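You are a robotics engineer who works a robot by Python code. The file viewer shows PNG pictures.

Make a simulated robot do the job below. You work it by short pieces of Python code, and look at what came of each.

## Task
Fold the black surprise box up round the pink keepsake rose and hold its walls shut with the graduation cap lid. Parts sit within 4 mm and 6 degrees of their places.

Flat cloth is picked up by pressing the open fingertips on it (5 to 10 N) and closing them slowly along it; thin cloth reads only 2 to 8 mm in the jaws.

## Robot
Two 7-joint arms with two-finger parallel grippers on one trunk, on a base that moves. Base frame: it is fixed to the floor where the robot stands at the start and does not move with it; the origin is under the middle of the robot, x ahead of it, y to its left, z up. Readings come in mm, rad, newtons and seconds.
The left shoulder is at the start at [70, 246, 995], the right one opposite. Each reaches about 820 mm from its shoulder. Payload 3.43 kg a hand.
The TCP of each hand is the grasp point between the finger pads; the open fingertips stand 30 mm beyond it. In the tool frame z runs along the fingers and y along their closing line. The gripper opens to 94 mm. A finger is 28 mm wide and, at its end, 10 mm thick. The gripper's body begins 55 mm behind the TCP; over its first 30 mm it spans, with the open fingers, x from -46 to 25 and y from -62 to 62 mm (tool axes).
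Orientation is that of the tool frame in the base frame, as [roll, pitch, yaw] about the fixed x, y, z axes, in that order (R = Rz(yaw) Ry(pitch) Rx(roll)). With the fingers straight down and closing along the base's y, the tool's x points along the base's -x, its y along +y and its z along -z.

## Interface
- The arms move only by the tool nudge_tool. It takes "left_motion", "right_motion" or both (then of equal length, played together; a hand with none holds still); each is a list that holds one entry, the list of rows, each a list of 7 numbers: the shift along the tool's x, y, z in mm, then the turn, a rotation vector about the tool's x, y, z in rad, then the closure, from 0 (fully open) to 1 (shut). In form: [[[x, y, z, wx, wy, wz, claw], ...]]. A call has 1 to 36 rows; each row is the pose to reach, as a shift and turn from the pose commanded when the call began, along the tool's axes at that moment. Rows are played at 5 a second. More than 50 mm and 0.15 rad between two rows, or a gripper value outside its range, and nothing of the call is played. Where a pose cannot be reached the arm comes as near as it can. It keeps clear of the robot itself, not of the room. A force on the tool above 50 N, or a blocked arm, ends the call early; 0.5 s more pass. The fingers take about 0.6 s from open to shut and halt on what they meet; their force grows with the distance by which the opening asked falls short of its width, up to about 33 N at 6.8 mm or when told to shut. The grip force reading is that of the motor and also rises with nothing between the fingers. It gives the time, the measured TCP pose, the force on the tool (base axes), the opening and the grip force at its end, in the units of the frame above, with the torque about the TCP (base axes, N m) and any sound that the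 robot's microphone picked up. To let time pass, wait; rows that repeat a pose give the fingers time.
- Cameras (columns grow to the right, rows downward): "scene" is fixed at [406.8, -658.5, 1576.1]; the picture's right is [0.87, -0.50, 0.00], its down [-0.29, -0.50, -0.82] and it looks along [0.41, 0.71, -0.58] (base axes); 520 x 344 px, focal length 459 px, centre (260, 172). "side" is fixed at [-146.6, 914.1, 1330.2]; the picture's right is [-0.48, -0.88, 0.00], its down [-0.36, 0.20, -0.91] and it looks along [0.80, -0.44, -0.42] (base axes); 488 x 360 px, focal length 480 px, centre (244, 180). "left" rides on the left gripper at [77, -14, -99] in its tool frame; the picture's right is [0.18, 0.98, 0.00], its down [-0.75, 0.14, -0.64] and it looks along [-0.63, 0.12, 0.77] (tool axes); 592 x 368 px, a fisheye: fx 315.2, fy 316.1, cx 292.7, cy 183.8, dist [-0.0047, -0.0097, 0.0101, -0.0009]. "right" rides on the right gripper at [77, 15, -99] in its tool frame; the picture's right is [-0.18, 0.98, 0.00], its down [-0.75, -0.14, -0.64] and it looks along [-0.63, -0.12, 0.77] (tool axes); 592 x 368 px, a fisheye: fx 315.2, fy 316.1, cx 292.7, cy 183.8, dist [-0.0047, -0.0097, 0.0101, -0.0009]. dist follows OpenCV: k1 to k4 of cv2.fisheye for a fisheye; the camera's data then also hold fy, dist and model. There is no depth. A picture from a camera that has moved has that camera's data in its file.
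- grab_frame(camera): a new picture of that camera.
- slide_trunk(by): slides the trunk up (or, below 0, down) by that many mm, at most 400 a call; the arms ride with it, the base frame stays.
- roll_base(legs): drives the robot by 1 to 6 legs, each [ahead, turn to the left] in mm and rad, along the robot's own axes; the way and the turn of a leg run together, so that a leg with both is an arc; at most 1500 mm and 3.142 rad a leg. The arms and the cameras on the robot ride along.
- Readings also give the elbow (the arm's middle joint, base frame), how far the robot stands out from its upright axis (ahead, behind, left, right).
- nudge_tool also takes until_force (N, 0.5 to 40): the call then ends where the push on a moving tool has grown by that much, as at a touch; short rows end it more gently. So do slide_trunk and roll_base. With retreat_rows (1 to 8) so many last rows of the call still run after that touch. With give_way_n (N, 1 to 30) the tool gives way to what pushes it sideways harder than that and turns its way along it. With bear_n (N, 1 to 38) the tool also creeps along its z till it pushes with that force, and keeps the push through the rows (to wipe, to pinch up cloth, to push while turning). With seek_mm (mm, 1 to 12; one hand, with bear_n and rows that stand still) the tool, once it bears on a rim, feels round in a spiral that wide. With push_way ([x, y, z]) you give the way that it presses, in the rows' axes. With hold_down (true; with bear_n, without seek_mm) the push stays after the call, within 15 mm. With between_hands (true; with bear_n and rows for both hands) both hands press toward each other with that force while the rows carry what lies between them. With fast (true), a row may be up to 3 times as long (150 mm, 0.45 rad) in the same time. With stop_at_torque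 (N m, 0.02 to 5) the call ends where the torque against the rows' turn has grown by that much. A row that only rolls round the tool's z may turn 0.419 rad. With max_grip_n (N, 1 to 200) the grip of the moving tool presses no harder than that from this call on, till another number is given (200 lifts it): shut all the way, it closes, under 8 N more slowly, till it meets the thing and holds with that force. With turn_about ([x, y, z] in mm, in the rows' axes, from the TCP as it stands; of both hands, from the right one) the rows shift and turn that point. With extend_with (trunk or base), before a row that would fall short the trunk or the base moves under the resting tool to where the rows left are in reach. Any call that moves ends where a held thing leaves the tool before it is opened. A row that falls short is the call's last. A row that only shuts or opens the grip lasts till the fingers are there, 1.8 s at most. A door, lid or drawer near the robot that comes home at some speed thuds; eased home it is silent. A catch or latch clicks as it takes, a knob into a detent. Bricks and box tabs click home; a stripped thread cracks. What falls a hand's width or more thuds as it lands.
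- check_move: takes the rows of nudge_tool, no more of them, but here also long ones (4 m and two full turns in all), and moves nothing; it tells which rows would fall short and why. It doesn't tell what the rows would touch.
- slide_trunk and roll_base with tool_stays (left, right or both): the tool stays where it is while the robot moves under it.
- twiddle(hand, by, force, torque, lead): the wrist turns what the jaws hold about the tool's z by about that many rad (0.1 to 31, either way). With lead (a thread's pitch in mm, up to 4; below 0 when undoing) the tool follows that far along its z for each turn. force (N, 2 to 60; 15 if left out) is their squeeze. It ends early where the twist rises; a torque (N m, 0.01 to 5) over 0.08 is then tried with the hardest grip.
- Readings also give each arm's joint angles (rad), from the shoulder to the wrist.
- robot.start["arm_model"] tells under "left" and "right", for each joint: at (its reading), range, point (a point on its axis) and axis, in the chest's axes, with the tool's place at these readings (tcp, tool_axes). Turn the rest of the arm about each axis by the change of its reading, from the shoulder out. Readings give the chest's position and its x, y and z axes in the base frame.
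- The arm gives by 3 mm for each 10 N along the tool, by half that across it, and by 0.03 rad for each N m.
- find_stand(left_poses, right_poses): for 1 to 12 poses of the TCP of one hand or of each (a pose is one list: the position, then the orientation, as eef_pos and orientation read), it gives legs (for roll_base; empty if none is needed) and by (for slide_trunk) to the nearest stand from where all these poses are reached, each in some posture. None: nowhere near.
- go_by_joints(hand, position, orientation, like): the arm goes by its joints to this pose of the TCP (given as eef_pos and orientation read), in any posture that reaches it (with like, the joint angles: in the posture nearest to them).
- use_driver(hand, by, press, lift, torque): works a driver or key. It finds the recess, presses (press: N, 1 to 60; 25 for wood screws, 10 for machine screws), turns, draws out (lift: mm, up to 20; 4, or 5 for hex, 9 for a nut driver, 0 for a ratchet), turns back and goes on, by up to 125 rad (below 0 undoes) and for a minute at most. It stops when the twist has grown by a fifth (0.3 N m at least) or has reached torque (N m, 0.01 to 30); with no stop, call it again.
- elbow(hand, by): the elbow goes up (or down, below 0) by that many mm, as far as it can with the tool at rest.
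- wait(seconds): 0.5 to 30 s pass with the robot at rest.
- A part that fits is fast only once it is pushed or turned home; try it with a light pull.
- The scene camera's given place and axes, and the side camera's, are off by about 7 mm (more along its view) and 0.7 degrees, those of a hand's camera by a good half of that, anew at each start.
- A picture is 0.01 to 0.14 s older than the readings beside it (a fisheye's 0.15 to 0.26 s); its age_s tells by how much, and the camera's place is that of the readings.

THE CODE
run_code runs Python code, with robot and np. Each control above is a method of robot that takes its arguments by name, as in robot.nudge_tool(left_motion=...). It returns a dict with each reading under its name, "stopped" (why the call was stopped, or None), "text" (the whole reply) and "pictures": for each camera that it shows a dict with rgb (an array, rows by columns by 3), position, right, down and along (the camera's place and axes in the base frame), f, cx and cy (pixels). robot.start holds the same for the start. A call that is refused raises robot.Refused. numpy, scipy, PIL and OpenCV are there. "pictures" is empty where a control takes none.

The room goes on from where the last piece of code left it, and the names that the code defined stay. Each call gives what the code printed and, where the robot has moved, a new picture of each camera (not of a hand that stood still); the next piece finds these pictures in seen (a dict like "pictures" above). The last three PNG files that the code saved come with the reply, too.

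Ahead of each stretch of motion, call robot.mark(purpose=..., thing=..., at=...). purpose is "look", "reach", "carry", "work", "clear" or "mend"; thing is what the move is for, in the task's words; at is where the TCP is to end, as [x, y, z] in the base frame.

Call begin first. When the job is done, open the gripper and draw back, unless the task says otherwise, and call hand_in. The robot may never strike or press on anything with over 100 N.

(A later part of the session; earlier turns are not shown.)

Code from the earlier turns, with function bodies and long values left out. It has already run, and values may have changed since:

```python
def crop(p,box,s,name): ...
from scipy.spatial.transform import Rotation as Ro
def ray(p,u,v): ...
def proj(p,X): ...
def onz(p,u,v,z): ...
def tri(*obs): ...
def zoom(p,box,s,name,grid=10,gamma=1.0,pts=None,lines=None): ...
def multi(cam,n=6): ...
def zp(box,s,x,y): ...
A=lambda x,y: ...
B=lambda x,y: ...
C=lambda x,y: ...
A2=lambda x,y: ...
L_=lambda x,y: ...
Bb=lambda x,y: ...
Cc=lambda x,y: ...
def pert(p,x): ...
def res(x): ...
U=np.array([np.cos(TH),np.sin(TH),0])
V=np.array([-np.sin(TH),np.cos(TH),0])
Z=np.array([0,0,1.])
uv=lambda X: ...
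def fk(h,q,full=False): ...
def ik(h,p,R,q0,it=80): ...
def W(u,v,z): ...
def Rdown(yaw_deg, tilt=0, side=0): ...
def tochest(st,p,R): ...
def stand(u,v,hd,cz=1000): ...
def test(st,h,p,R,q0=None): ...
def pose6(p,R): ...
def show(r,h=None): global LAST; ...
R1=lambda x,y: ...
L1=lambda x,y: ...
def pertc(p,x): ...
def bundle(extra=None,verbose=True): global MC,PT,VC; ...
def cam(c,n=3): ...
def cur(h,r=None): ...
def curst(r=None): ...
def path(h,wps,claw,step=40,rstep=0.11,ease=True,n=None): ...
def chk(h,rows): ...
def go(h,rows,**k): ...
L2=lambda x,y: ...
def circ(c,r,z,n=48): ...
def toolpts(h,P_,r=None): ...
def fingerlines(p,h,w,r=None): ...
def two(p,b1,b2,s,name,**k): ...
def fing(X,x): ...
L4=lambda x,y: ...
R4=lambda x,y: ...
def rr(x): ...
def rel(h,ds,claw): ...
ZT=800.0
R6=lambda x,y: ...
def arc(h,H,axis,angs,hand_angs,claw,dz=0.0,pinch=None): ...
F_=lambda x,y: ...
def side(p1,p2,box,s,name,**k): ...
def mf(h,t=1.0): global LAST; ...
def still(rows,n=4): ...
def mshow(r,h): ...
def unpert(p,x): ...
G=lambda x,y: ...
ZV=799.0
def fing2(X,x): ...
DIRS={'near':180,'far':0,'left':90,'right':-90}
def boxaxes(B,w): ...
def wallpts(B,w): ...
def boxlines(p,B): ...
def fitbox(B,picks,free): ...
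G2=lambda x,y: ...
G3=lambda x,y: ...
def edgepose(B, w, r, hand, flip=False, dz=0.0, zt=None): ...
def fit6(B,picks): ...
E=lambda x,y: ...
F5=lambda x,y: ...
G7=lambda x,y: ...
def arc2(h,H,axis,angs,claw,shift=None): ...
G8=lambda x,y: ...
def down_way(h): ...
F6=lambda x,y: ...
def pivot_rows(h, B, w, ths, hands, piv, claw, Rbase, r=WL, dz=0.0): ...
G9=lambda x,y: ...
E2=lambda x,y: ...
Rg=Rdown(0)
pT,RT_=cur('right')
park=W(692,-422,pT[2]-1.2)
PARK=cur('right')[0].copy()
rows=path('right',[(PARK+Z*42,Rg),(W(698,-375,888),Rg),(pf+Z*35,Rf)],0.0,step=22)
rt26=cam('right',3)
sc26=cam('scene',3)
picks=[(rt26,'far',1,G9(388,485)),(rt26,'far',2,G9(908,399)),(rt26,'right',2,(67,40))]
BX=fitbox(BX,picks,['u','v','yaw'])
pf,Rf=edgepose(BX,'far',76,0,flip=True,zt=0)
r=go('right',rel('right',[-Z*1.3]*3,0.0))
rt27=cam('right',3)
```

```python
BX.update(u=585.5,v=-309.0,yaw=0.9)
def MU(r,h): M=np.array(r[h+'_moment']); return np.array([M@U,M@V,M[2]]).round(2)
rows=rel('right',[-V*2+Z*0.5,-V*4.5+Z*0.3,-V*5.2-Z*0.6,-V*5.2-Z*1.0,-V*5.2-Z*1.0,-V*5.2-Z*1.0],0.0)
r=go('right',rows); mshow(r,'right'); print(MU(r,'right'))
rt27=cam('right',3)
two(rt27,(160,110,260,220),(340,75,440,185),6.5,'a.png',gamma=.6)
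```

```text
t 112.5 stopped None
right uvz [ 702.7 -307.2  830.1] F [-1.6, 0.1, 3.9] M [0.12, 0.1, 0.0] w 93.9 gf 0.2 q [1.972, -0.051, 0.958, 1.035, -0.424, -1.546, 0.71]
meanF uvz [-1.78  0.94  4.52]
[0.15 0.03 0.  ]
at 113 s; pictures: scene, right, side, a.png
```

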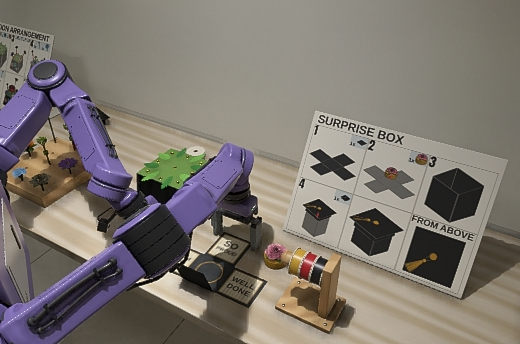

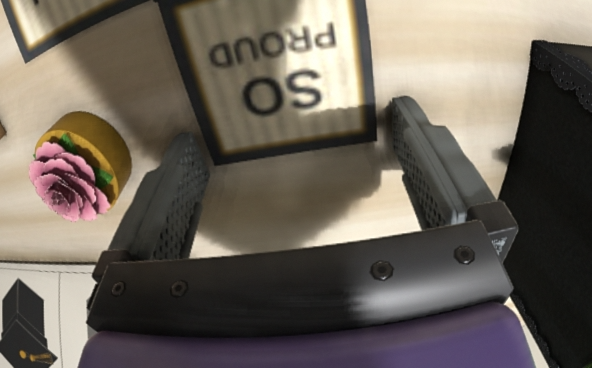

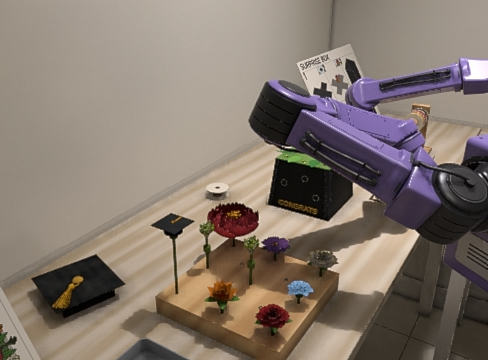

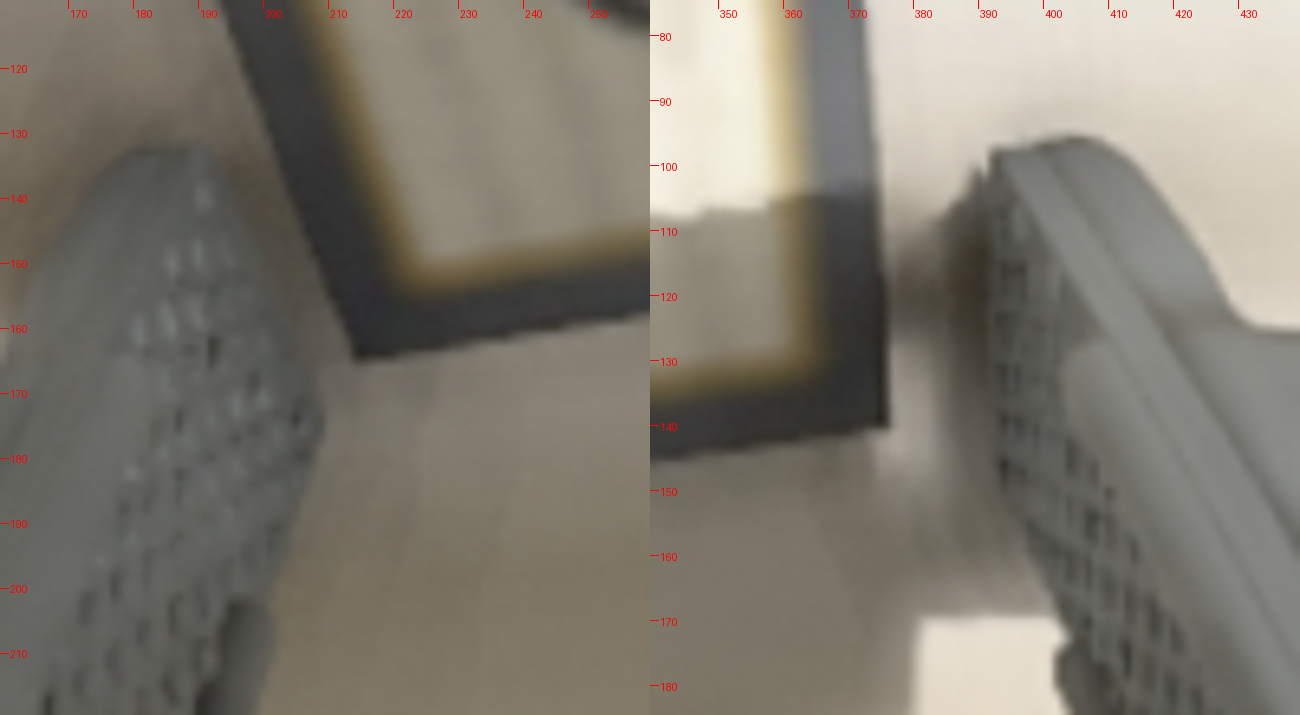

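```python
pT,RT_=cur('right'); w_=RT_.T@(U*0.003); d_=RT_.T@(-V*1.3)
r=go('right',[[float(x) for x in np.r_[d_,w_,0.22]]]*3,max_grip_n=6); mshow(r,'right'); print(MU(r,'right'))
assert r['right_grip_width']>79.5
def relpivot(h,H,ax,piv,dths,dhands,drs,claw,dz=0.0,lat=None):
    # swing the tool point piv about the crease (H, ax) by dths, turn the hand by dhands, change the radius by drs
    p0,R0=cur(h); X0=p0+R0@piv; rad=X0-H; along=(rad@ax)*ax; rad=rad-along; rows=[]
    cl=claw if np.ndim(claw) else [claw]*len(dths)
    for i,(a,b,dr,c) in enumerate(zip(dths,dhands,drs,cl)):
        X=H+along+Ro.from_rotvec(ax*np.radians(a)).apply(rad)*(1+dr/np.linalg.norm(rad))+Z*dz
        R=Ro.from_rotvec(ax*np.radians(b)).as_matrix()@R0; p=X-R@piv
        rows.append([float(x) for x in np.r_[R0.T@(p-p0),Ro.from_matrix(R0.T@R).as_rotvec(),c]])
    return rows
def hinge(B,w):
    H,o,t=boxaxes(B,w); return H+Z*(ZT+0.6-ZV),o,np.cross(o,Z)
Hf,of,axf=hinge(BX,'far'); pivf=np.array([0,0,29.4])
dth=np.array([1.5,4,8,12,17,22,27,32,37,42,47,52,57,60.]); dh=np.interp(dth,[0,14,60],[0,14,18])
rows=relpivot('right',Hf,axf,pivf,dth,dh,np.interp(dth,[0,30,60],[0,0,-1]),0.22,dz=1.2); chk('right',rows)
robot.mark(purpose='work',thing='far wall of the surprise box',at=[float(x) for x in W(655,-308,895)])
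r=go('right',still(rows,3)); mshow(r,'right'); mshow(r,'left')
rt28=cam('right',3); sc28=cam('scene',3); lf28=cam('left',3)
zoom(sc28,(140,190,290,320),7,'c.png',gamma=.7,lines=boxlines(sc28,dict(BX,far=60)))
```

```text
t 113.8 stopped None
right uvz [ 702.9 -307.   830.4] F [-0.4, 0.6, 3.7] M [0.04, 0.01, 0.01] w 80.5 gf 8.0 q [1.974, -0.047, 0.956, 1.037, -0.424, -1.545, 0.707]
meanF uvz [-0.62  0.55  4.51]
[ 0.04 -0.01  0.01]
14 rows; every row is in reach
t 117.2 stopped None
right uvz [ 655.  -309.7  894.2] F [2.3, -0.1, 1.8] M [0.11, -0.07, -0.03] w 80.5 gf 5.0 q [2.285, 0.26, 0.949, 1.625, -0.714, -1.101, 0.784]
meanF uvz [ 1.7  -0.81  1.67]
meanF uvz [-1.44 -0.58  8.08]
at 117 s; pictures: scene, right, side, c.png
```

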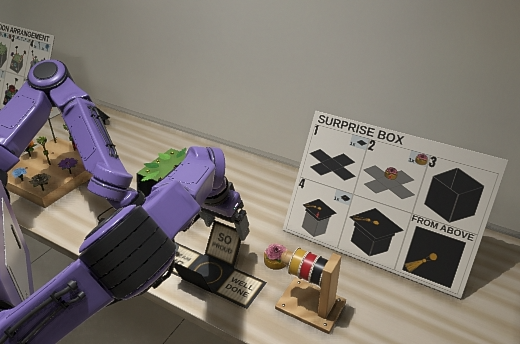

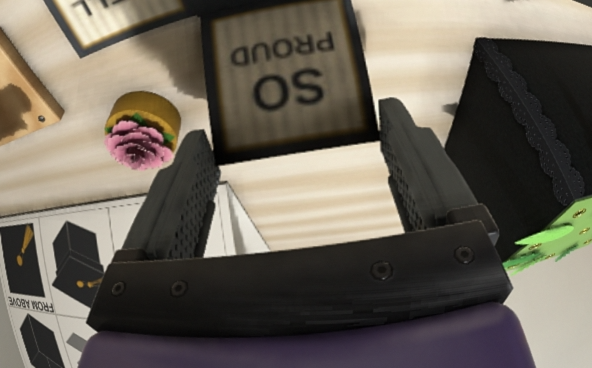

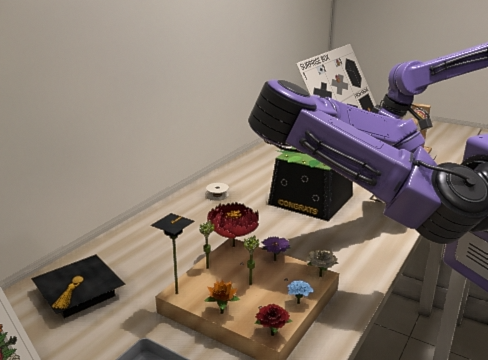

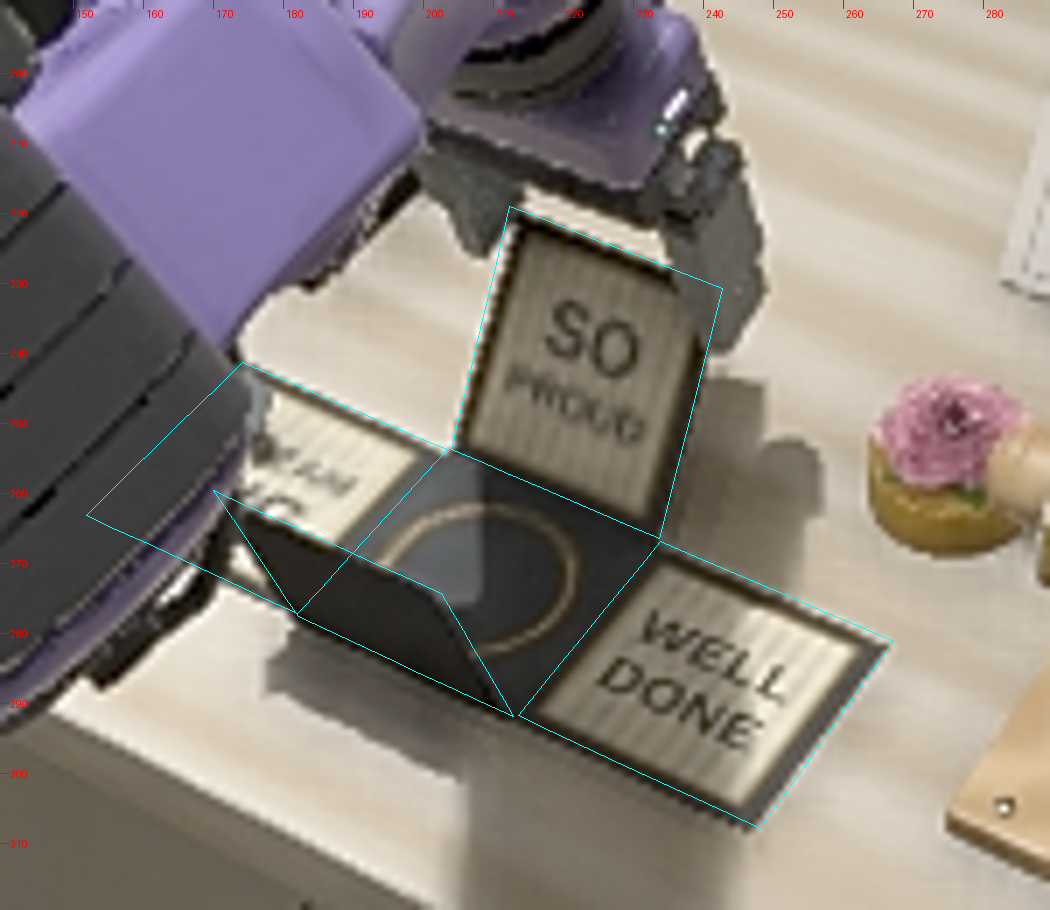

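```python
def onpad(p,h,px,y):
    p0,R0=cur(h); o_,d_=ray(p,*px); o_=R0.T@(o_-p0); d_=R0.T@d_; return (o_+d_*(y-o_[1])/d_[1]).round(1)
two(rt28,(170,100,270,210),(330,75,430,185),6.5,'a.png',gamma=.5)
print(onpad(rt28,'right',(217.5,164.5),-40.7),onpad(rt28,'right',(379,141.5),40.7))
E3=lambda x,y:zp((140,190),7,x,y)
picks=[(sc28,'right',1,E3(750,833)),(sc28,'right',2,E3(888,646)),(sc28,'far',2,E3(513,208)),(sc28,'near',2,E3(441,596)),(rt28,'right',2,(80.5,58)),(rt28,'far',1,(217.5,164.5)),(rt28,'far',2,(379,141.5))]
BX=fitbox(dict(BX,far=60),picks,['u','v','yaw','far'])
zoom(lf28,(60,40,400,260),4,'b.png',gamma=.7,grid=20,lines=boxlines(lf28,BX))
```

```text
[-12.1 -40.7  31.9] [-9.3 40.7 25.9]
{'u': 584.87, 'v': -309.03, 'yaw': 0.26, 'near': 71.31, 'far': 55.53, 'left': 0, 'right': 0} res [ 0.8 -0.   0.5  0.   1.4 -0.3 -0.5 -0.1  4.  -0.9 -0.3  0.5 -0.2 -0.7]
at 117 s; pictures: a.png, b.png
```

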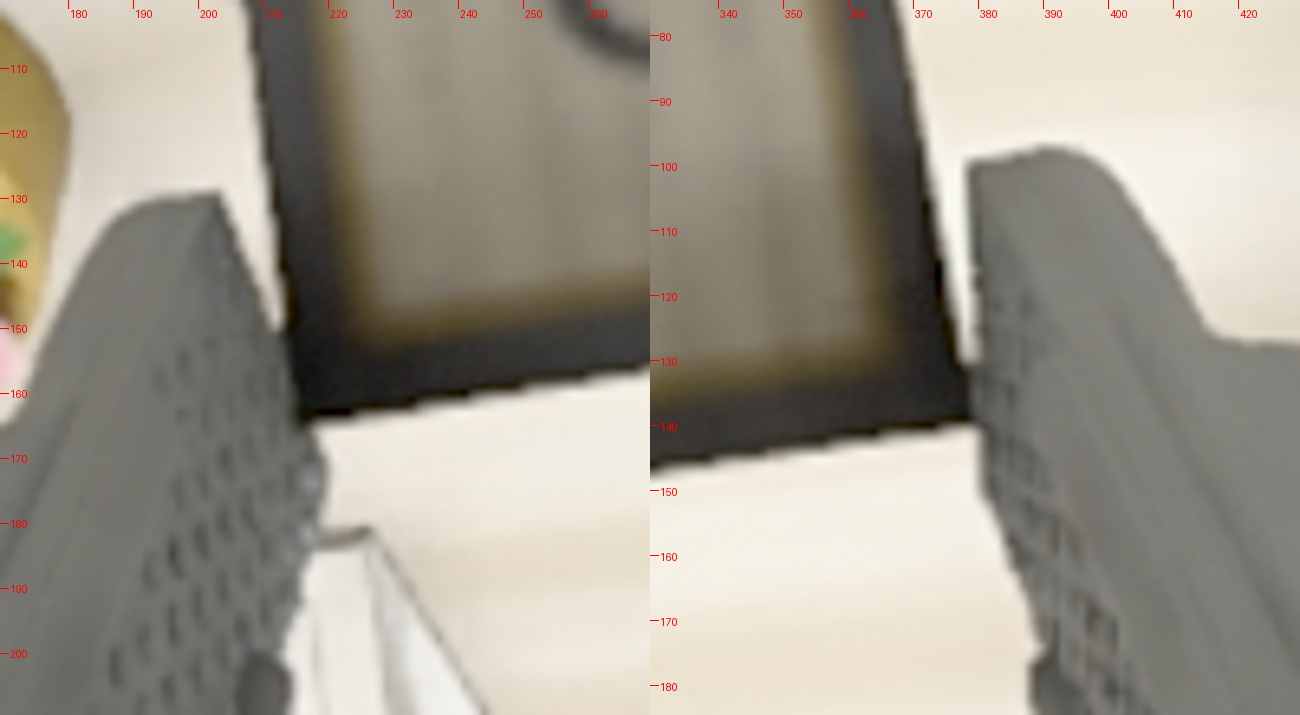

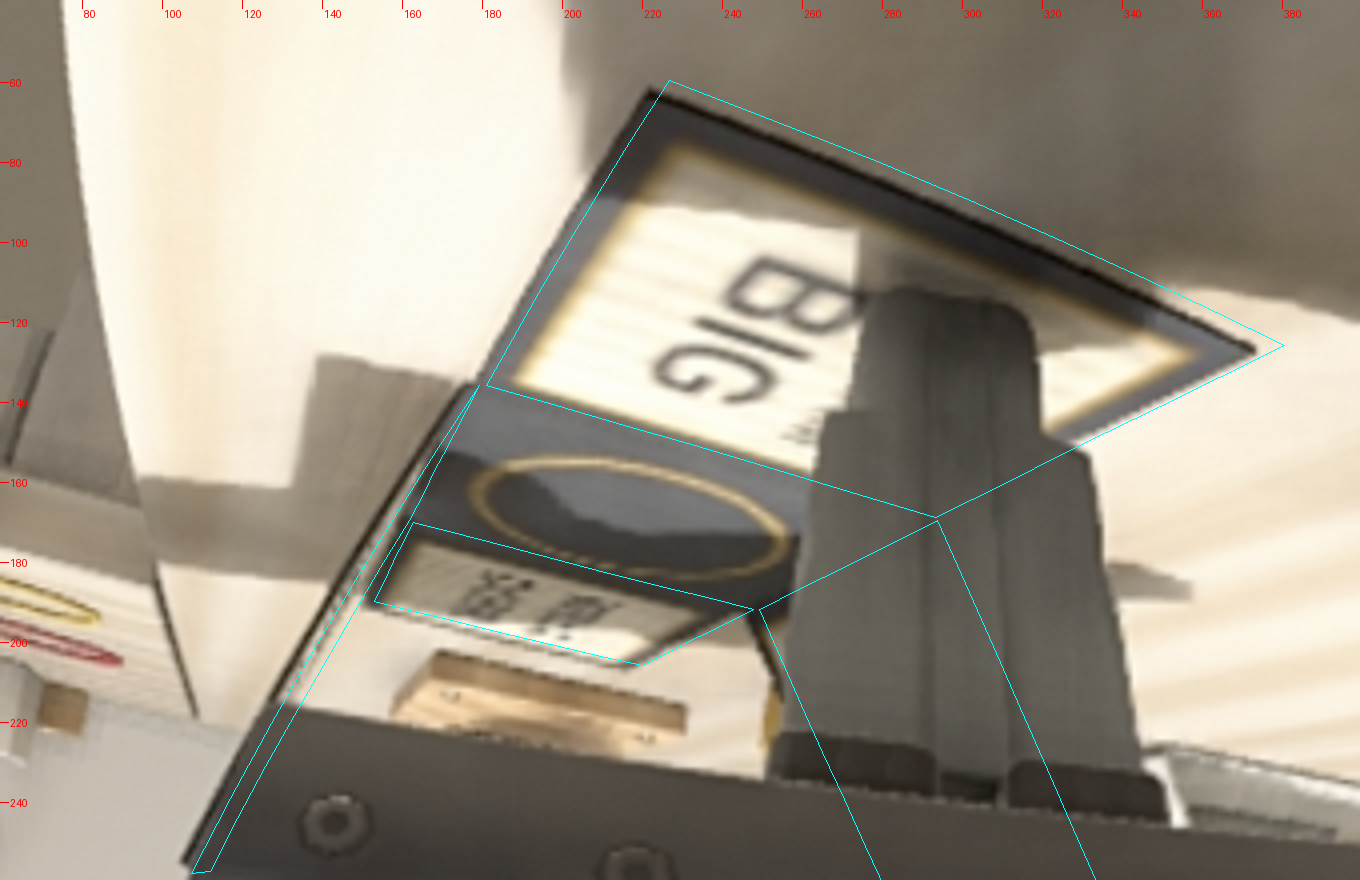

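```python
BX.update(u=584.3)
Hf,of,axf=hinge(BX,'far'); pivf=np.array([-7.5,0,27.5])
def polar(h,H,o,piv): X=cur(h)[0]+cur(h)[1]@piv-H; return round(float(np.hypot(X@o,X[2])),1),round(float(np.degrees(np.arctan2(X[2],X@o))),1)
r0,th0=polar('right',Hf,of,pivf); print(r0,th0)
dth=np.r_[2,np.arange(6,135-th0-2,4.5),135-th0]; dh=np.interp(dth,[0,dth[-1]],[0,10])
rows=relpivot('right',Hf,axf,pivf,dth,dh,np.interp(dth+th0,[56,70,100,135],[0,0,-2.0,-2.0]),0.22); chk('right',rows)
robot.mark(purpose='work',thing='far wall of the surprise box',at=[float(x) for x in W(550,-308,880)])
r=go('right',still(rows,3)); mshow(r,'right'); mshow(r,'left'); print(polar('right',Hf,of,pivf))
rt29=cam('right',3); sc29=cam('scene',3); lf29=cam('left',3)
zoom(sc29,(140,190,290,320),7,'c.png',gamma=.7,lines=boxlines(sc29,dict(BX,far=135)))
zoom(lf29,(60,40,400,260),4,'b.png',gamma=.7,grid=20,lines=boxlines(lf29,dict(BX,far=135)))
zoom(rt29,(130,0,470,260),3.8,'a.png',grid=20,gamma=.6,lines=boxlines(rt29,dict(BX,far=135)))
```

```text
82.9 57.4
18 rows; every row is in reach
t 121.5 stopped None
right uvz [ 548.6 -310.7  878.6] F [0.0, -2.0, 1.7] M [-0.12, -0.14, 0.02] w 80.7 gf 5.6 q [2.548, 0.536, 0.789, 2.213, -1.148, -0.78, 1.045]
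meanF uvz [-1.53 -0.85  2.54]
meanF uvz [-0.47  0.01  6.96]
(81.4, 135.3)
at 122 s; pictures: scene, right, side, c.png, b.png, a.png
```

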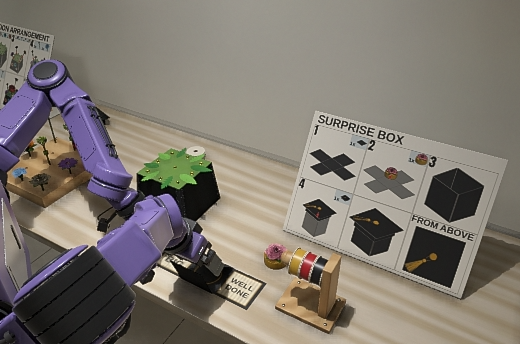

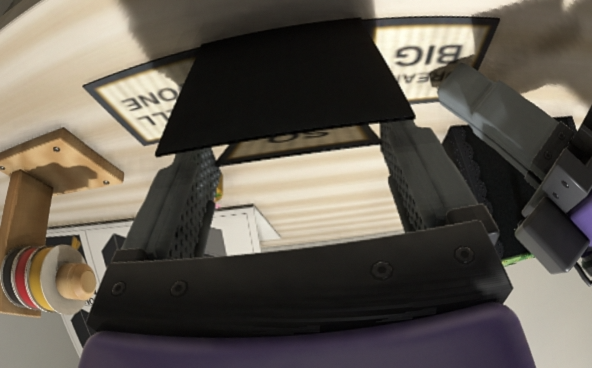

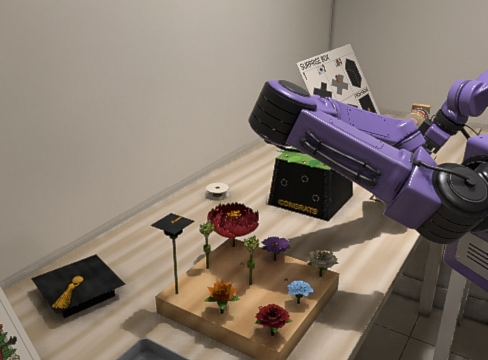

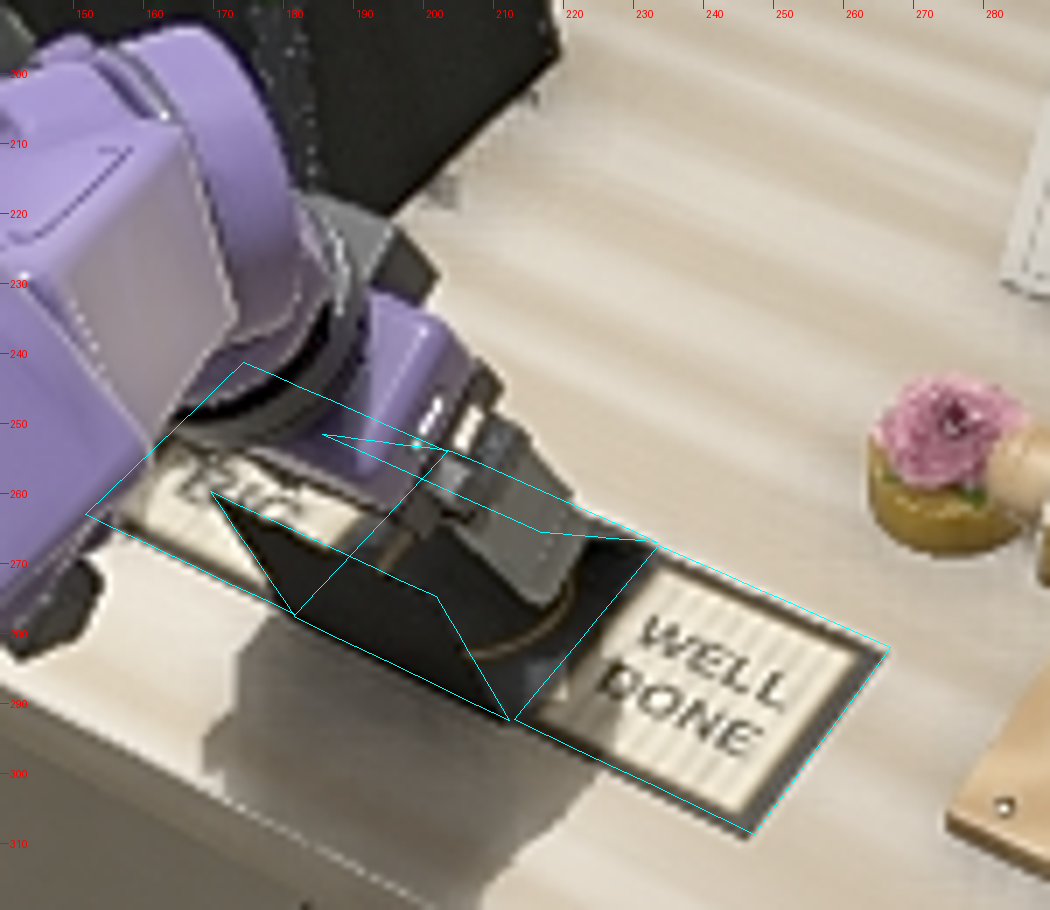

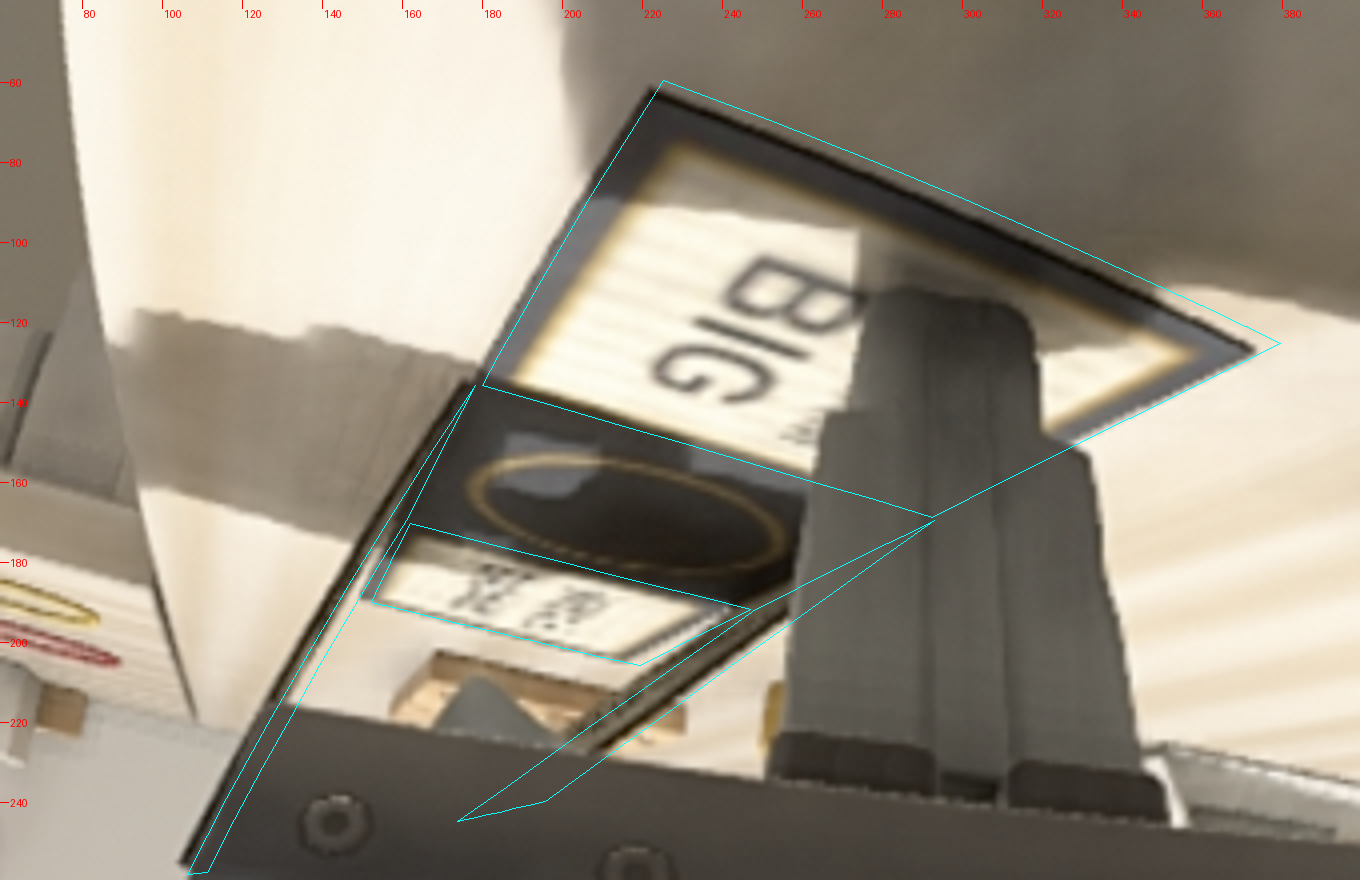

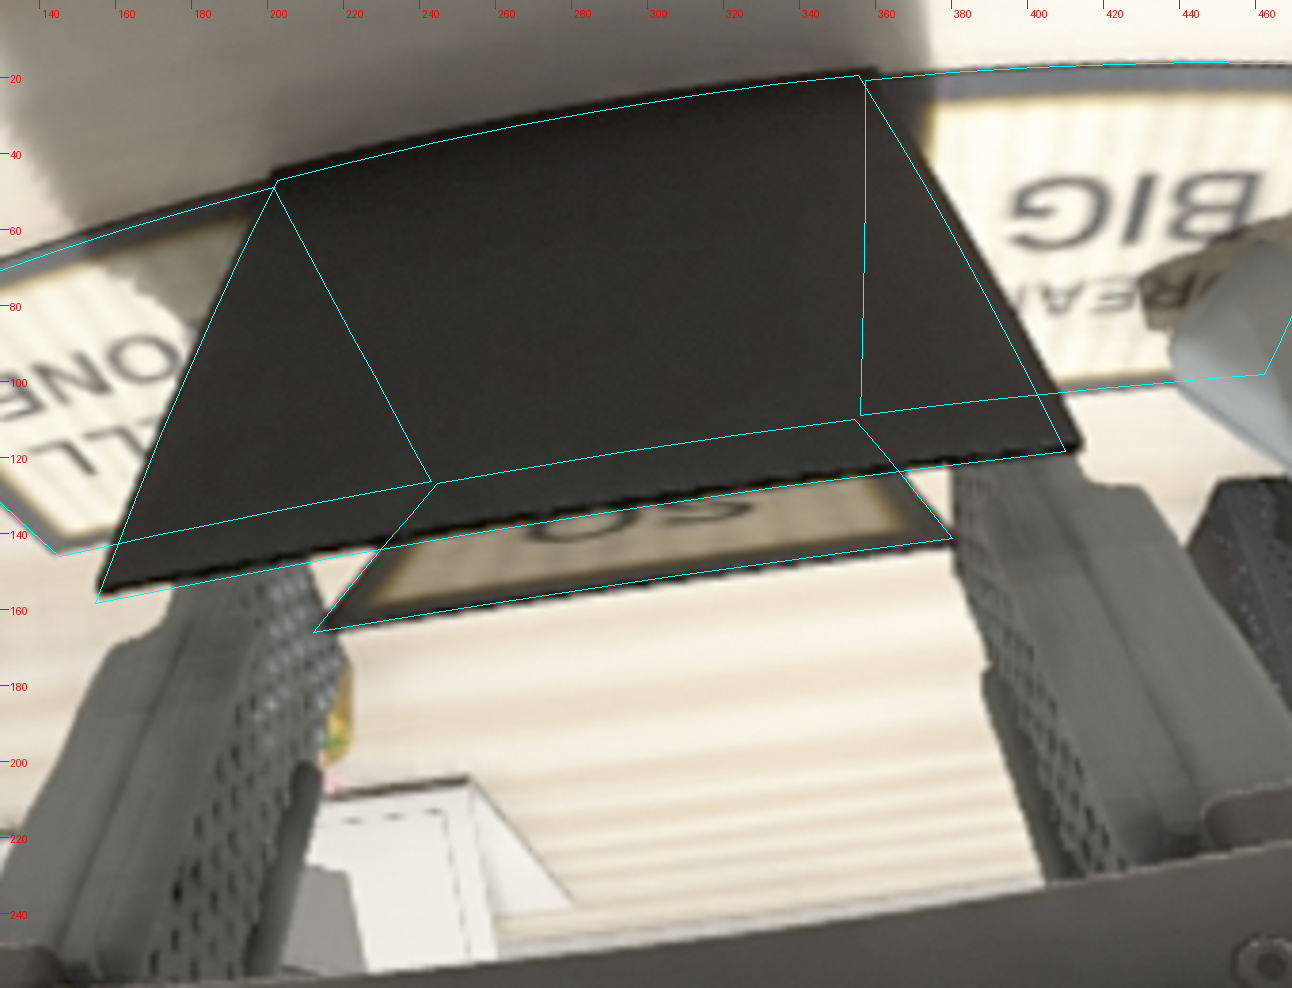

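```python
dth=np.array([2,4,6,6,6,6,4,0,-5,-10,-15,-20,-23.]); dh=np.interp(dth,[-23,0,6],[-6,0,0])
rows=relpivot('right',Hf,axf,pivf,dth,dh,np.full(len(dth),0.3),0.22)
r=go('right',rows); print(polar('right',Hf,of,pivf))
robot.mark(purpose='clear',thing='far wall of the surprise box',at=[float(x) for x in cur('right')[0]])
r=go('right',[[0,0,0,0,0,0,0.0]]*4)
rt30=cam('right',3); sc30=cam('scene',3); lf30=cam('left',3)
B2=dict(BX,far=86)
zoom(sc30,(140,190,290,320),7,'c.png',gamma=.7,lines=boxlines(sc30,B2))
zoom(rt30,(130,0,470,260),3.8,'a.png',grid=20,gamma=.6,lines=boxlines(rt30,B2))
```

```text
t 124.6 stopped None
right uvz [ 577.1 -310.1  898. ] F [-0.6, 0.3, -0.4] M [-0.04, 0.01, -0.11] w 80.7 gf 5.3 q [2.48, 0.459, 0.873, 2.016, -0.871, -0.951, 0.897]
(81.2, 113.0)
t 125.7 stopped None
right uvz [ 576.3 -310.4  897.7] F [0.2, 0.9, -0.4] M [-0.01, -0.01, 0.0] w 94.0 gf 0.0 q [2.48, 0.461, 0.873, 2.014, -0.871, -0.953, 0.895]
at 126 s; pictures: scene, right, side, c.png, a.png
```

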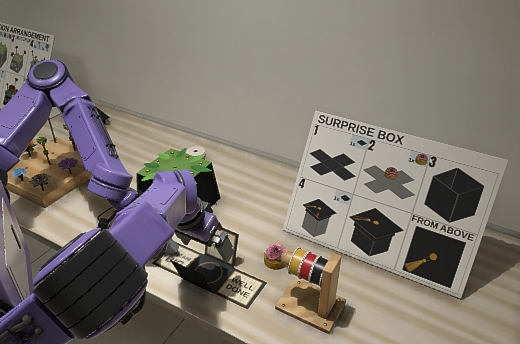

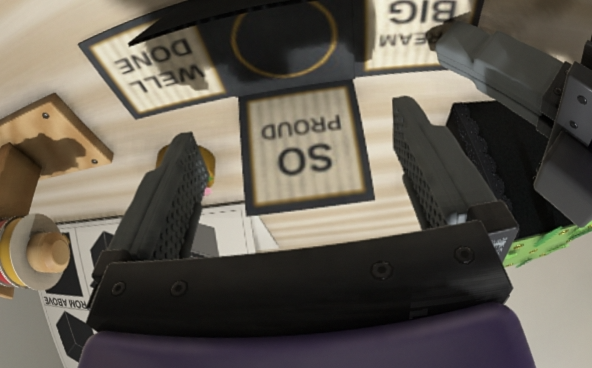

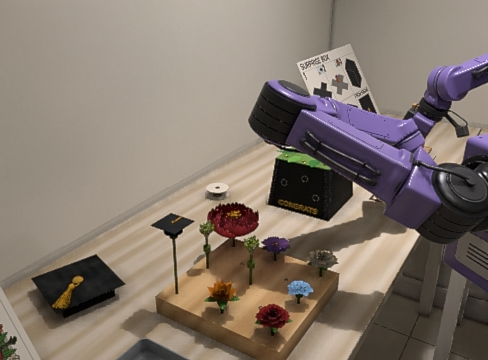

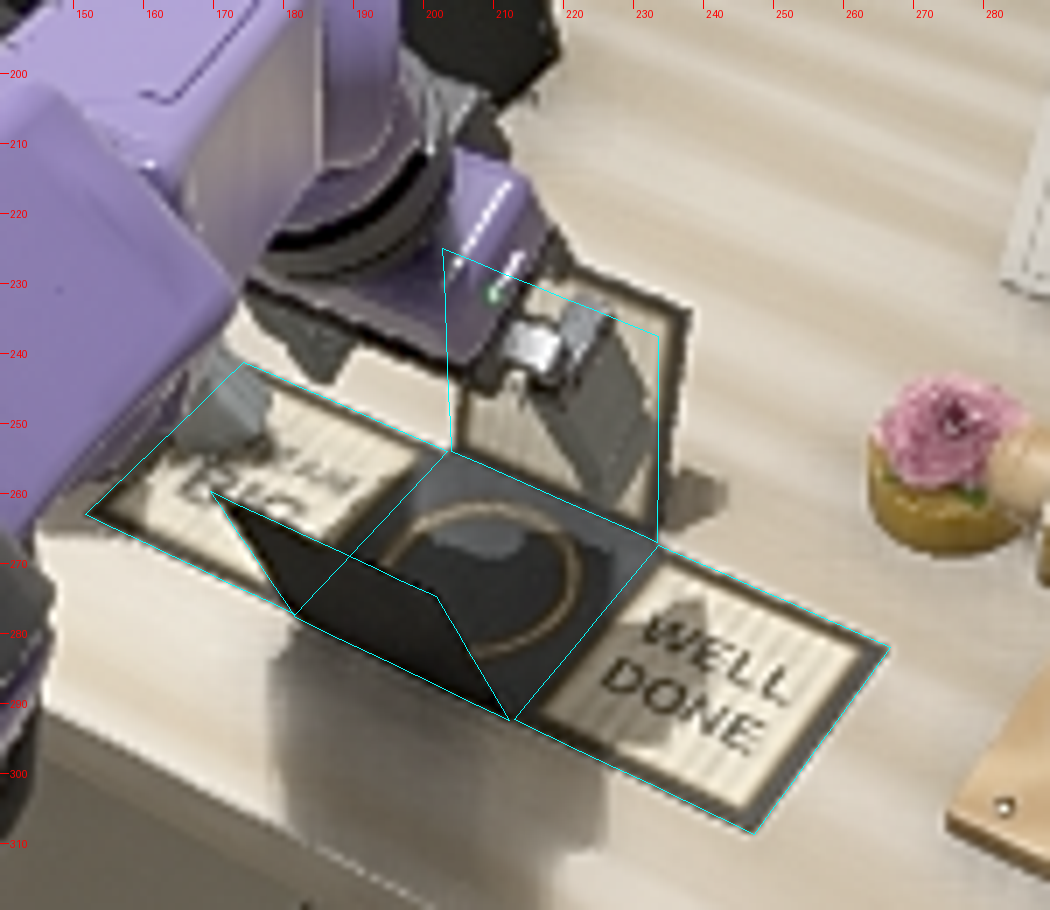

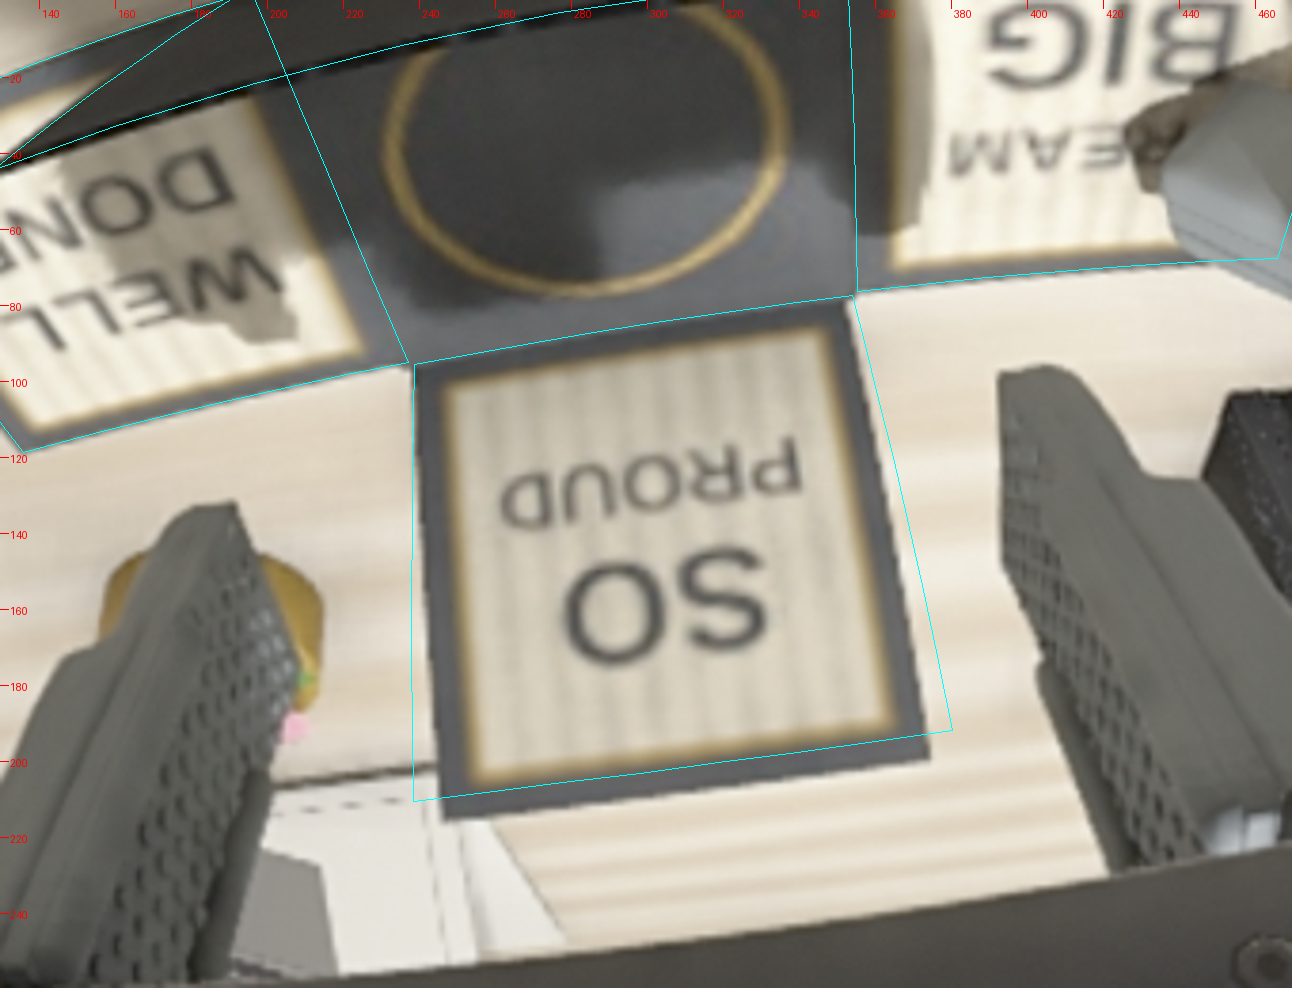

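```python
picks=[(rt30,'far',1,G9(442,822)),(rt30,'far',2,G9(931,758)),(rt30,'far',0,G9(413,366)),(rt30,'far',3,G9(850,298)),(rt30,'right',2,G9(22,453)),(rt30,'right',1,(78,45)),(rt30,'near',2,(128,44.5)),
(sc30,'far',1,E3(693,312)),(sc30,'right',1,E3(748,838)),(sc30,'right',2,E3(888,649)),(sc30,'near',1,E3(210,490)),(sc30,'near',2,E3(437,598)),(sc30,'left',2,E3(88,516))]
BX=fitbox(dict(BX,far=75),picks,['u','v','yaw','far','near'])
zoom(sc30,(140,215,270,320),9,'c.png',gamma=.6,lines=boxlines(sc30,BX))
zoom(lf30,(60,40,400,260),4,'b.png',gamma=.7,grid=20,lines=boxlines(lf30,BX))
```

```text
{'u': 584.81, 'v': -309.24, 'yaw': 0.04, 'near': 71.17, 'far': 74.84, 'left': 0, 'right': 0} res [-0.1  0.9  1.6  1.1  0.2  0.1  0.   0.2  0.1 -0.1 -0.9 -1.7 -0.3  0.1
 -0.6 -0.1  1.  -0.6  0.5 -0.2  0.1  0.1 -0.1 -0.3  0.  -0.5]
at 126 s; pictures: c.png, b.png
```

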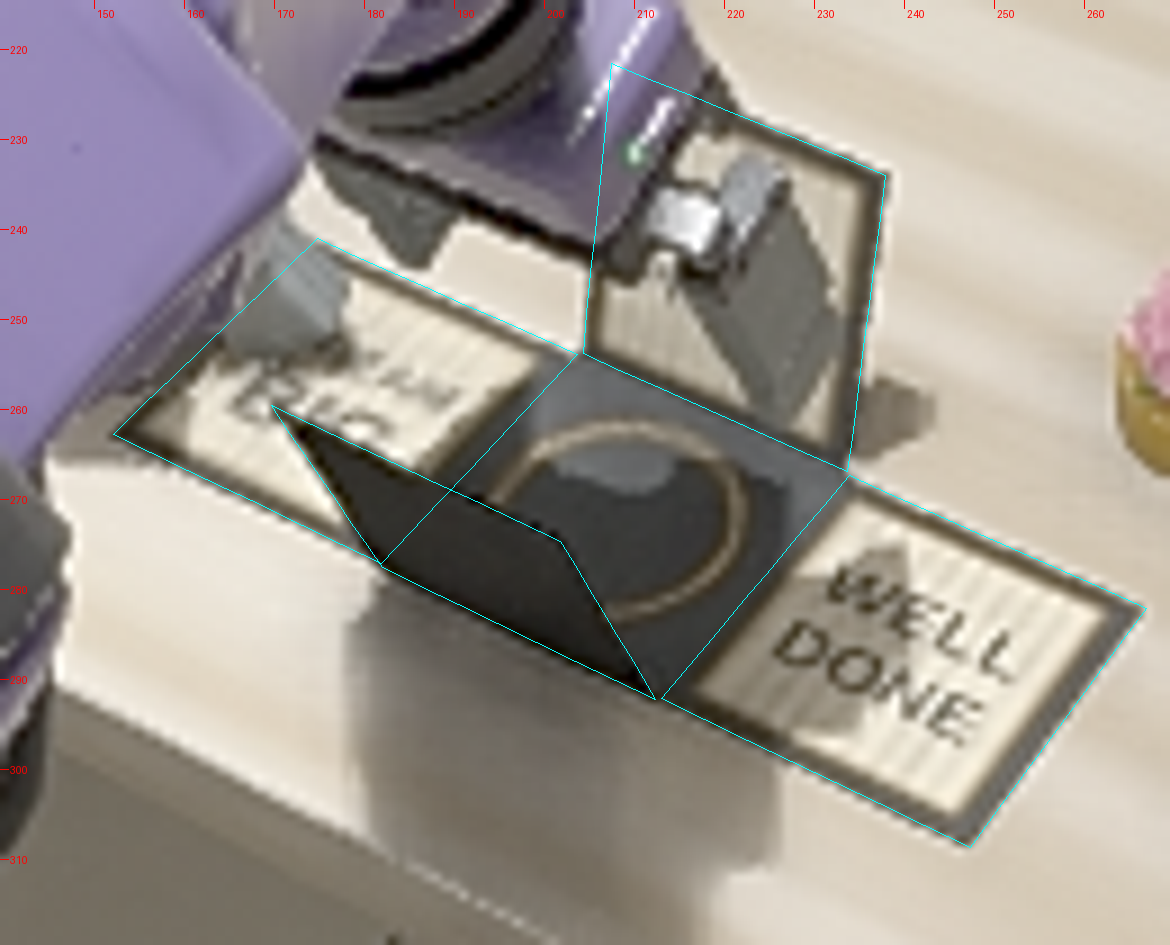

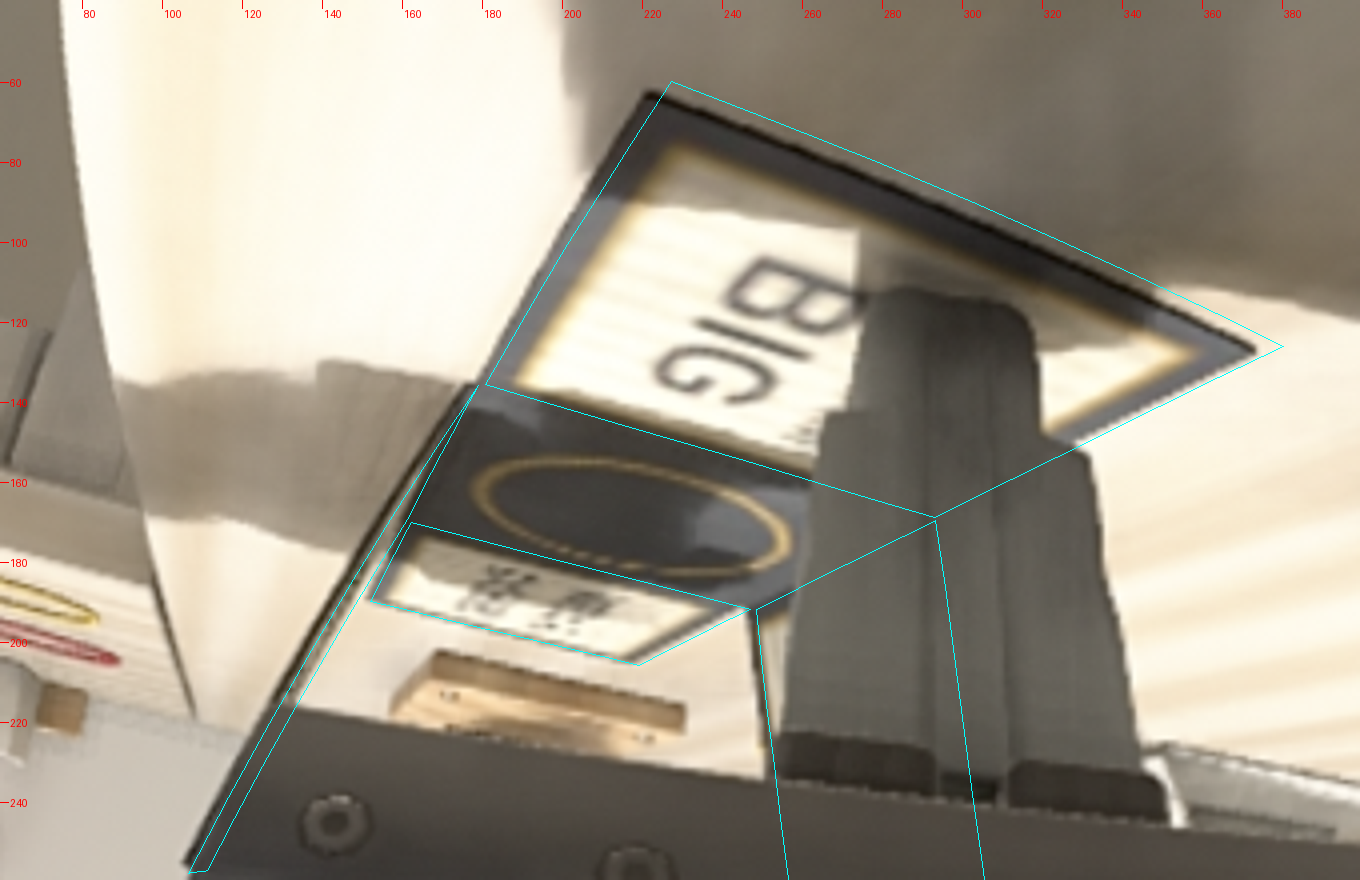

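```python
def pinchpose(B,w,r,piv,hand,flip):
    H,o,ax=hinge(B,w); th=np.radians(B[w]); X=H+r*(o*np.cos(th)+Z*np.sin(th))
    R=Rdown(B['yaw']+DIRS[w]+(0 if flip else 180),hand if flip else -hand)
    return X-R@piv,R
pivf=np.array([-3,0,25.0])
p1,R1_=pinchpose(BX,'far',80,pivf,8,True)
robot.mark(purpose='reach',thing='far wall of the surprise box',at=[float(x) for x in p1])
r=go('right',still(path('right',[(p1,R1_)],0.0,step=18),1))
r=go('right',[[0,0,0,0,0,0,0.22]]*3,max_grip_n=6); mshow(r,'right')
Hf,of,axf=hinge(BX,'far'); r0,th0=polar('right',Hf,of,pivf); print(r0,th0)
assert 79.5<r['right_grip_width']<82
dth=np.r_[2,np.arange(6,149-th0-3,5),148-th0,149.5-th0]; dh=np.interp(dth,[0,45,dth[-1]],[0,14,14])
rows=relpivot('right',Hf,axf,pivf,dth,dh,np.interp(dth,[0,15,60],[0,-0.8,-0.8]),0.22); chk('right',rows)
robot.mark(purpose='work',thing='far wall of the surprise box',at=[float(x) for x in W(545,-309,865)])
r=go('right',still(rows,3)); mshow(r,'right'); mshow(r,'left'); print(polar('right',Hf,of,pivf))
rt31=cam('right',3); sc31=cam('scene',3); lf31=cam('left',3)
B2=dict(BX,far=149.5)
zoom(lf31,(60,40,400,260),4,'b.png',gamma=.7,grid=20,lines=boxlines(lf31,B2))
zoom(rt31,(130,0,470,260),3.8,'a.png',grid=20,gamma=.6,lines=boxlines(rt31,B2))
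```

```text
t 127.5 stopped None
right uvz [ 642.8 -309.4  902.4] F [0.7, -0.3, 0.2] M [0.0, 0.02, -0.03] w 94.0 gf 0.0 q [2.283, 0.202, 0.953, 1.518, -0.487, -1.346, 0.78]
t 129.3 stopped None
right uvz [ 642.3 -309.5  902.2] F [0.5, -1.3, 0.1] M [-0.1, -0.03, 0.0] w 81.0 gf 4.7 q [2.285, 0.201, 0.953, 1.518, -0.487, -1.346, 0.78]
meanF uvz [-0.29 -0.21  0.15]
80.4 74.0
17 rows; every row is in reach
t 133.4 stopped None
right uvz [ 545.5 -310.2  863.1] F [0.4, -2.3, 2.2] M [-0.05, -0.05, -0.03] w 81.0 gf 4.7 q [2.512, 0.487, 0.794, 2.161, -1.021, -0.846, 1.002]
meanF uvz [-0.51 -2.68  1.46]
meanF uvz [-0.36  0.49  7.58]
(79.9, 149.6)
at 133 s; pictures: scene, right, side, b.png, a.png
```

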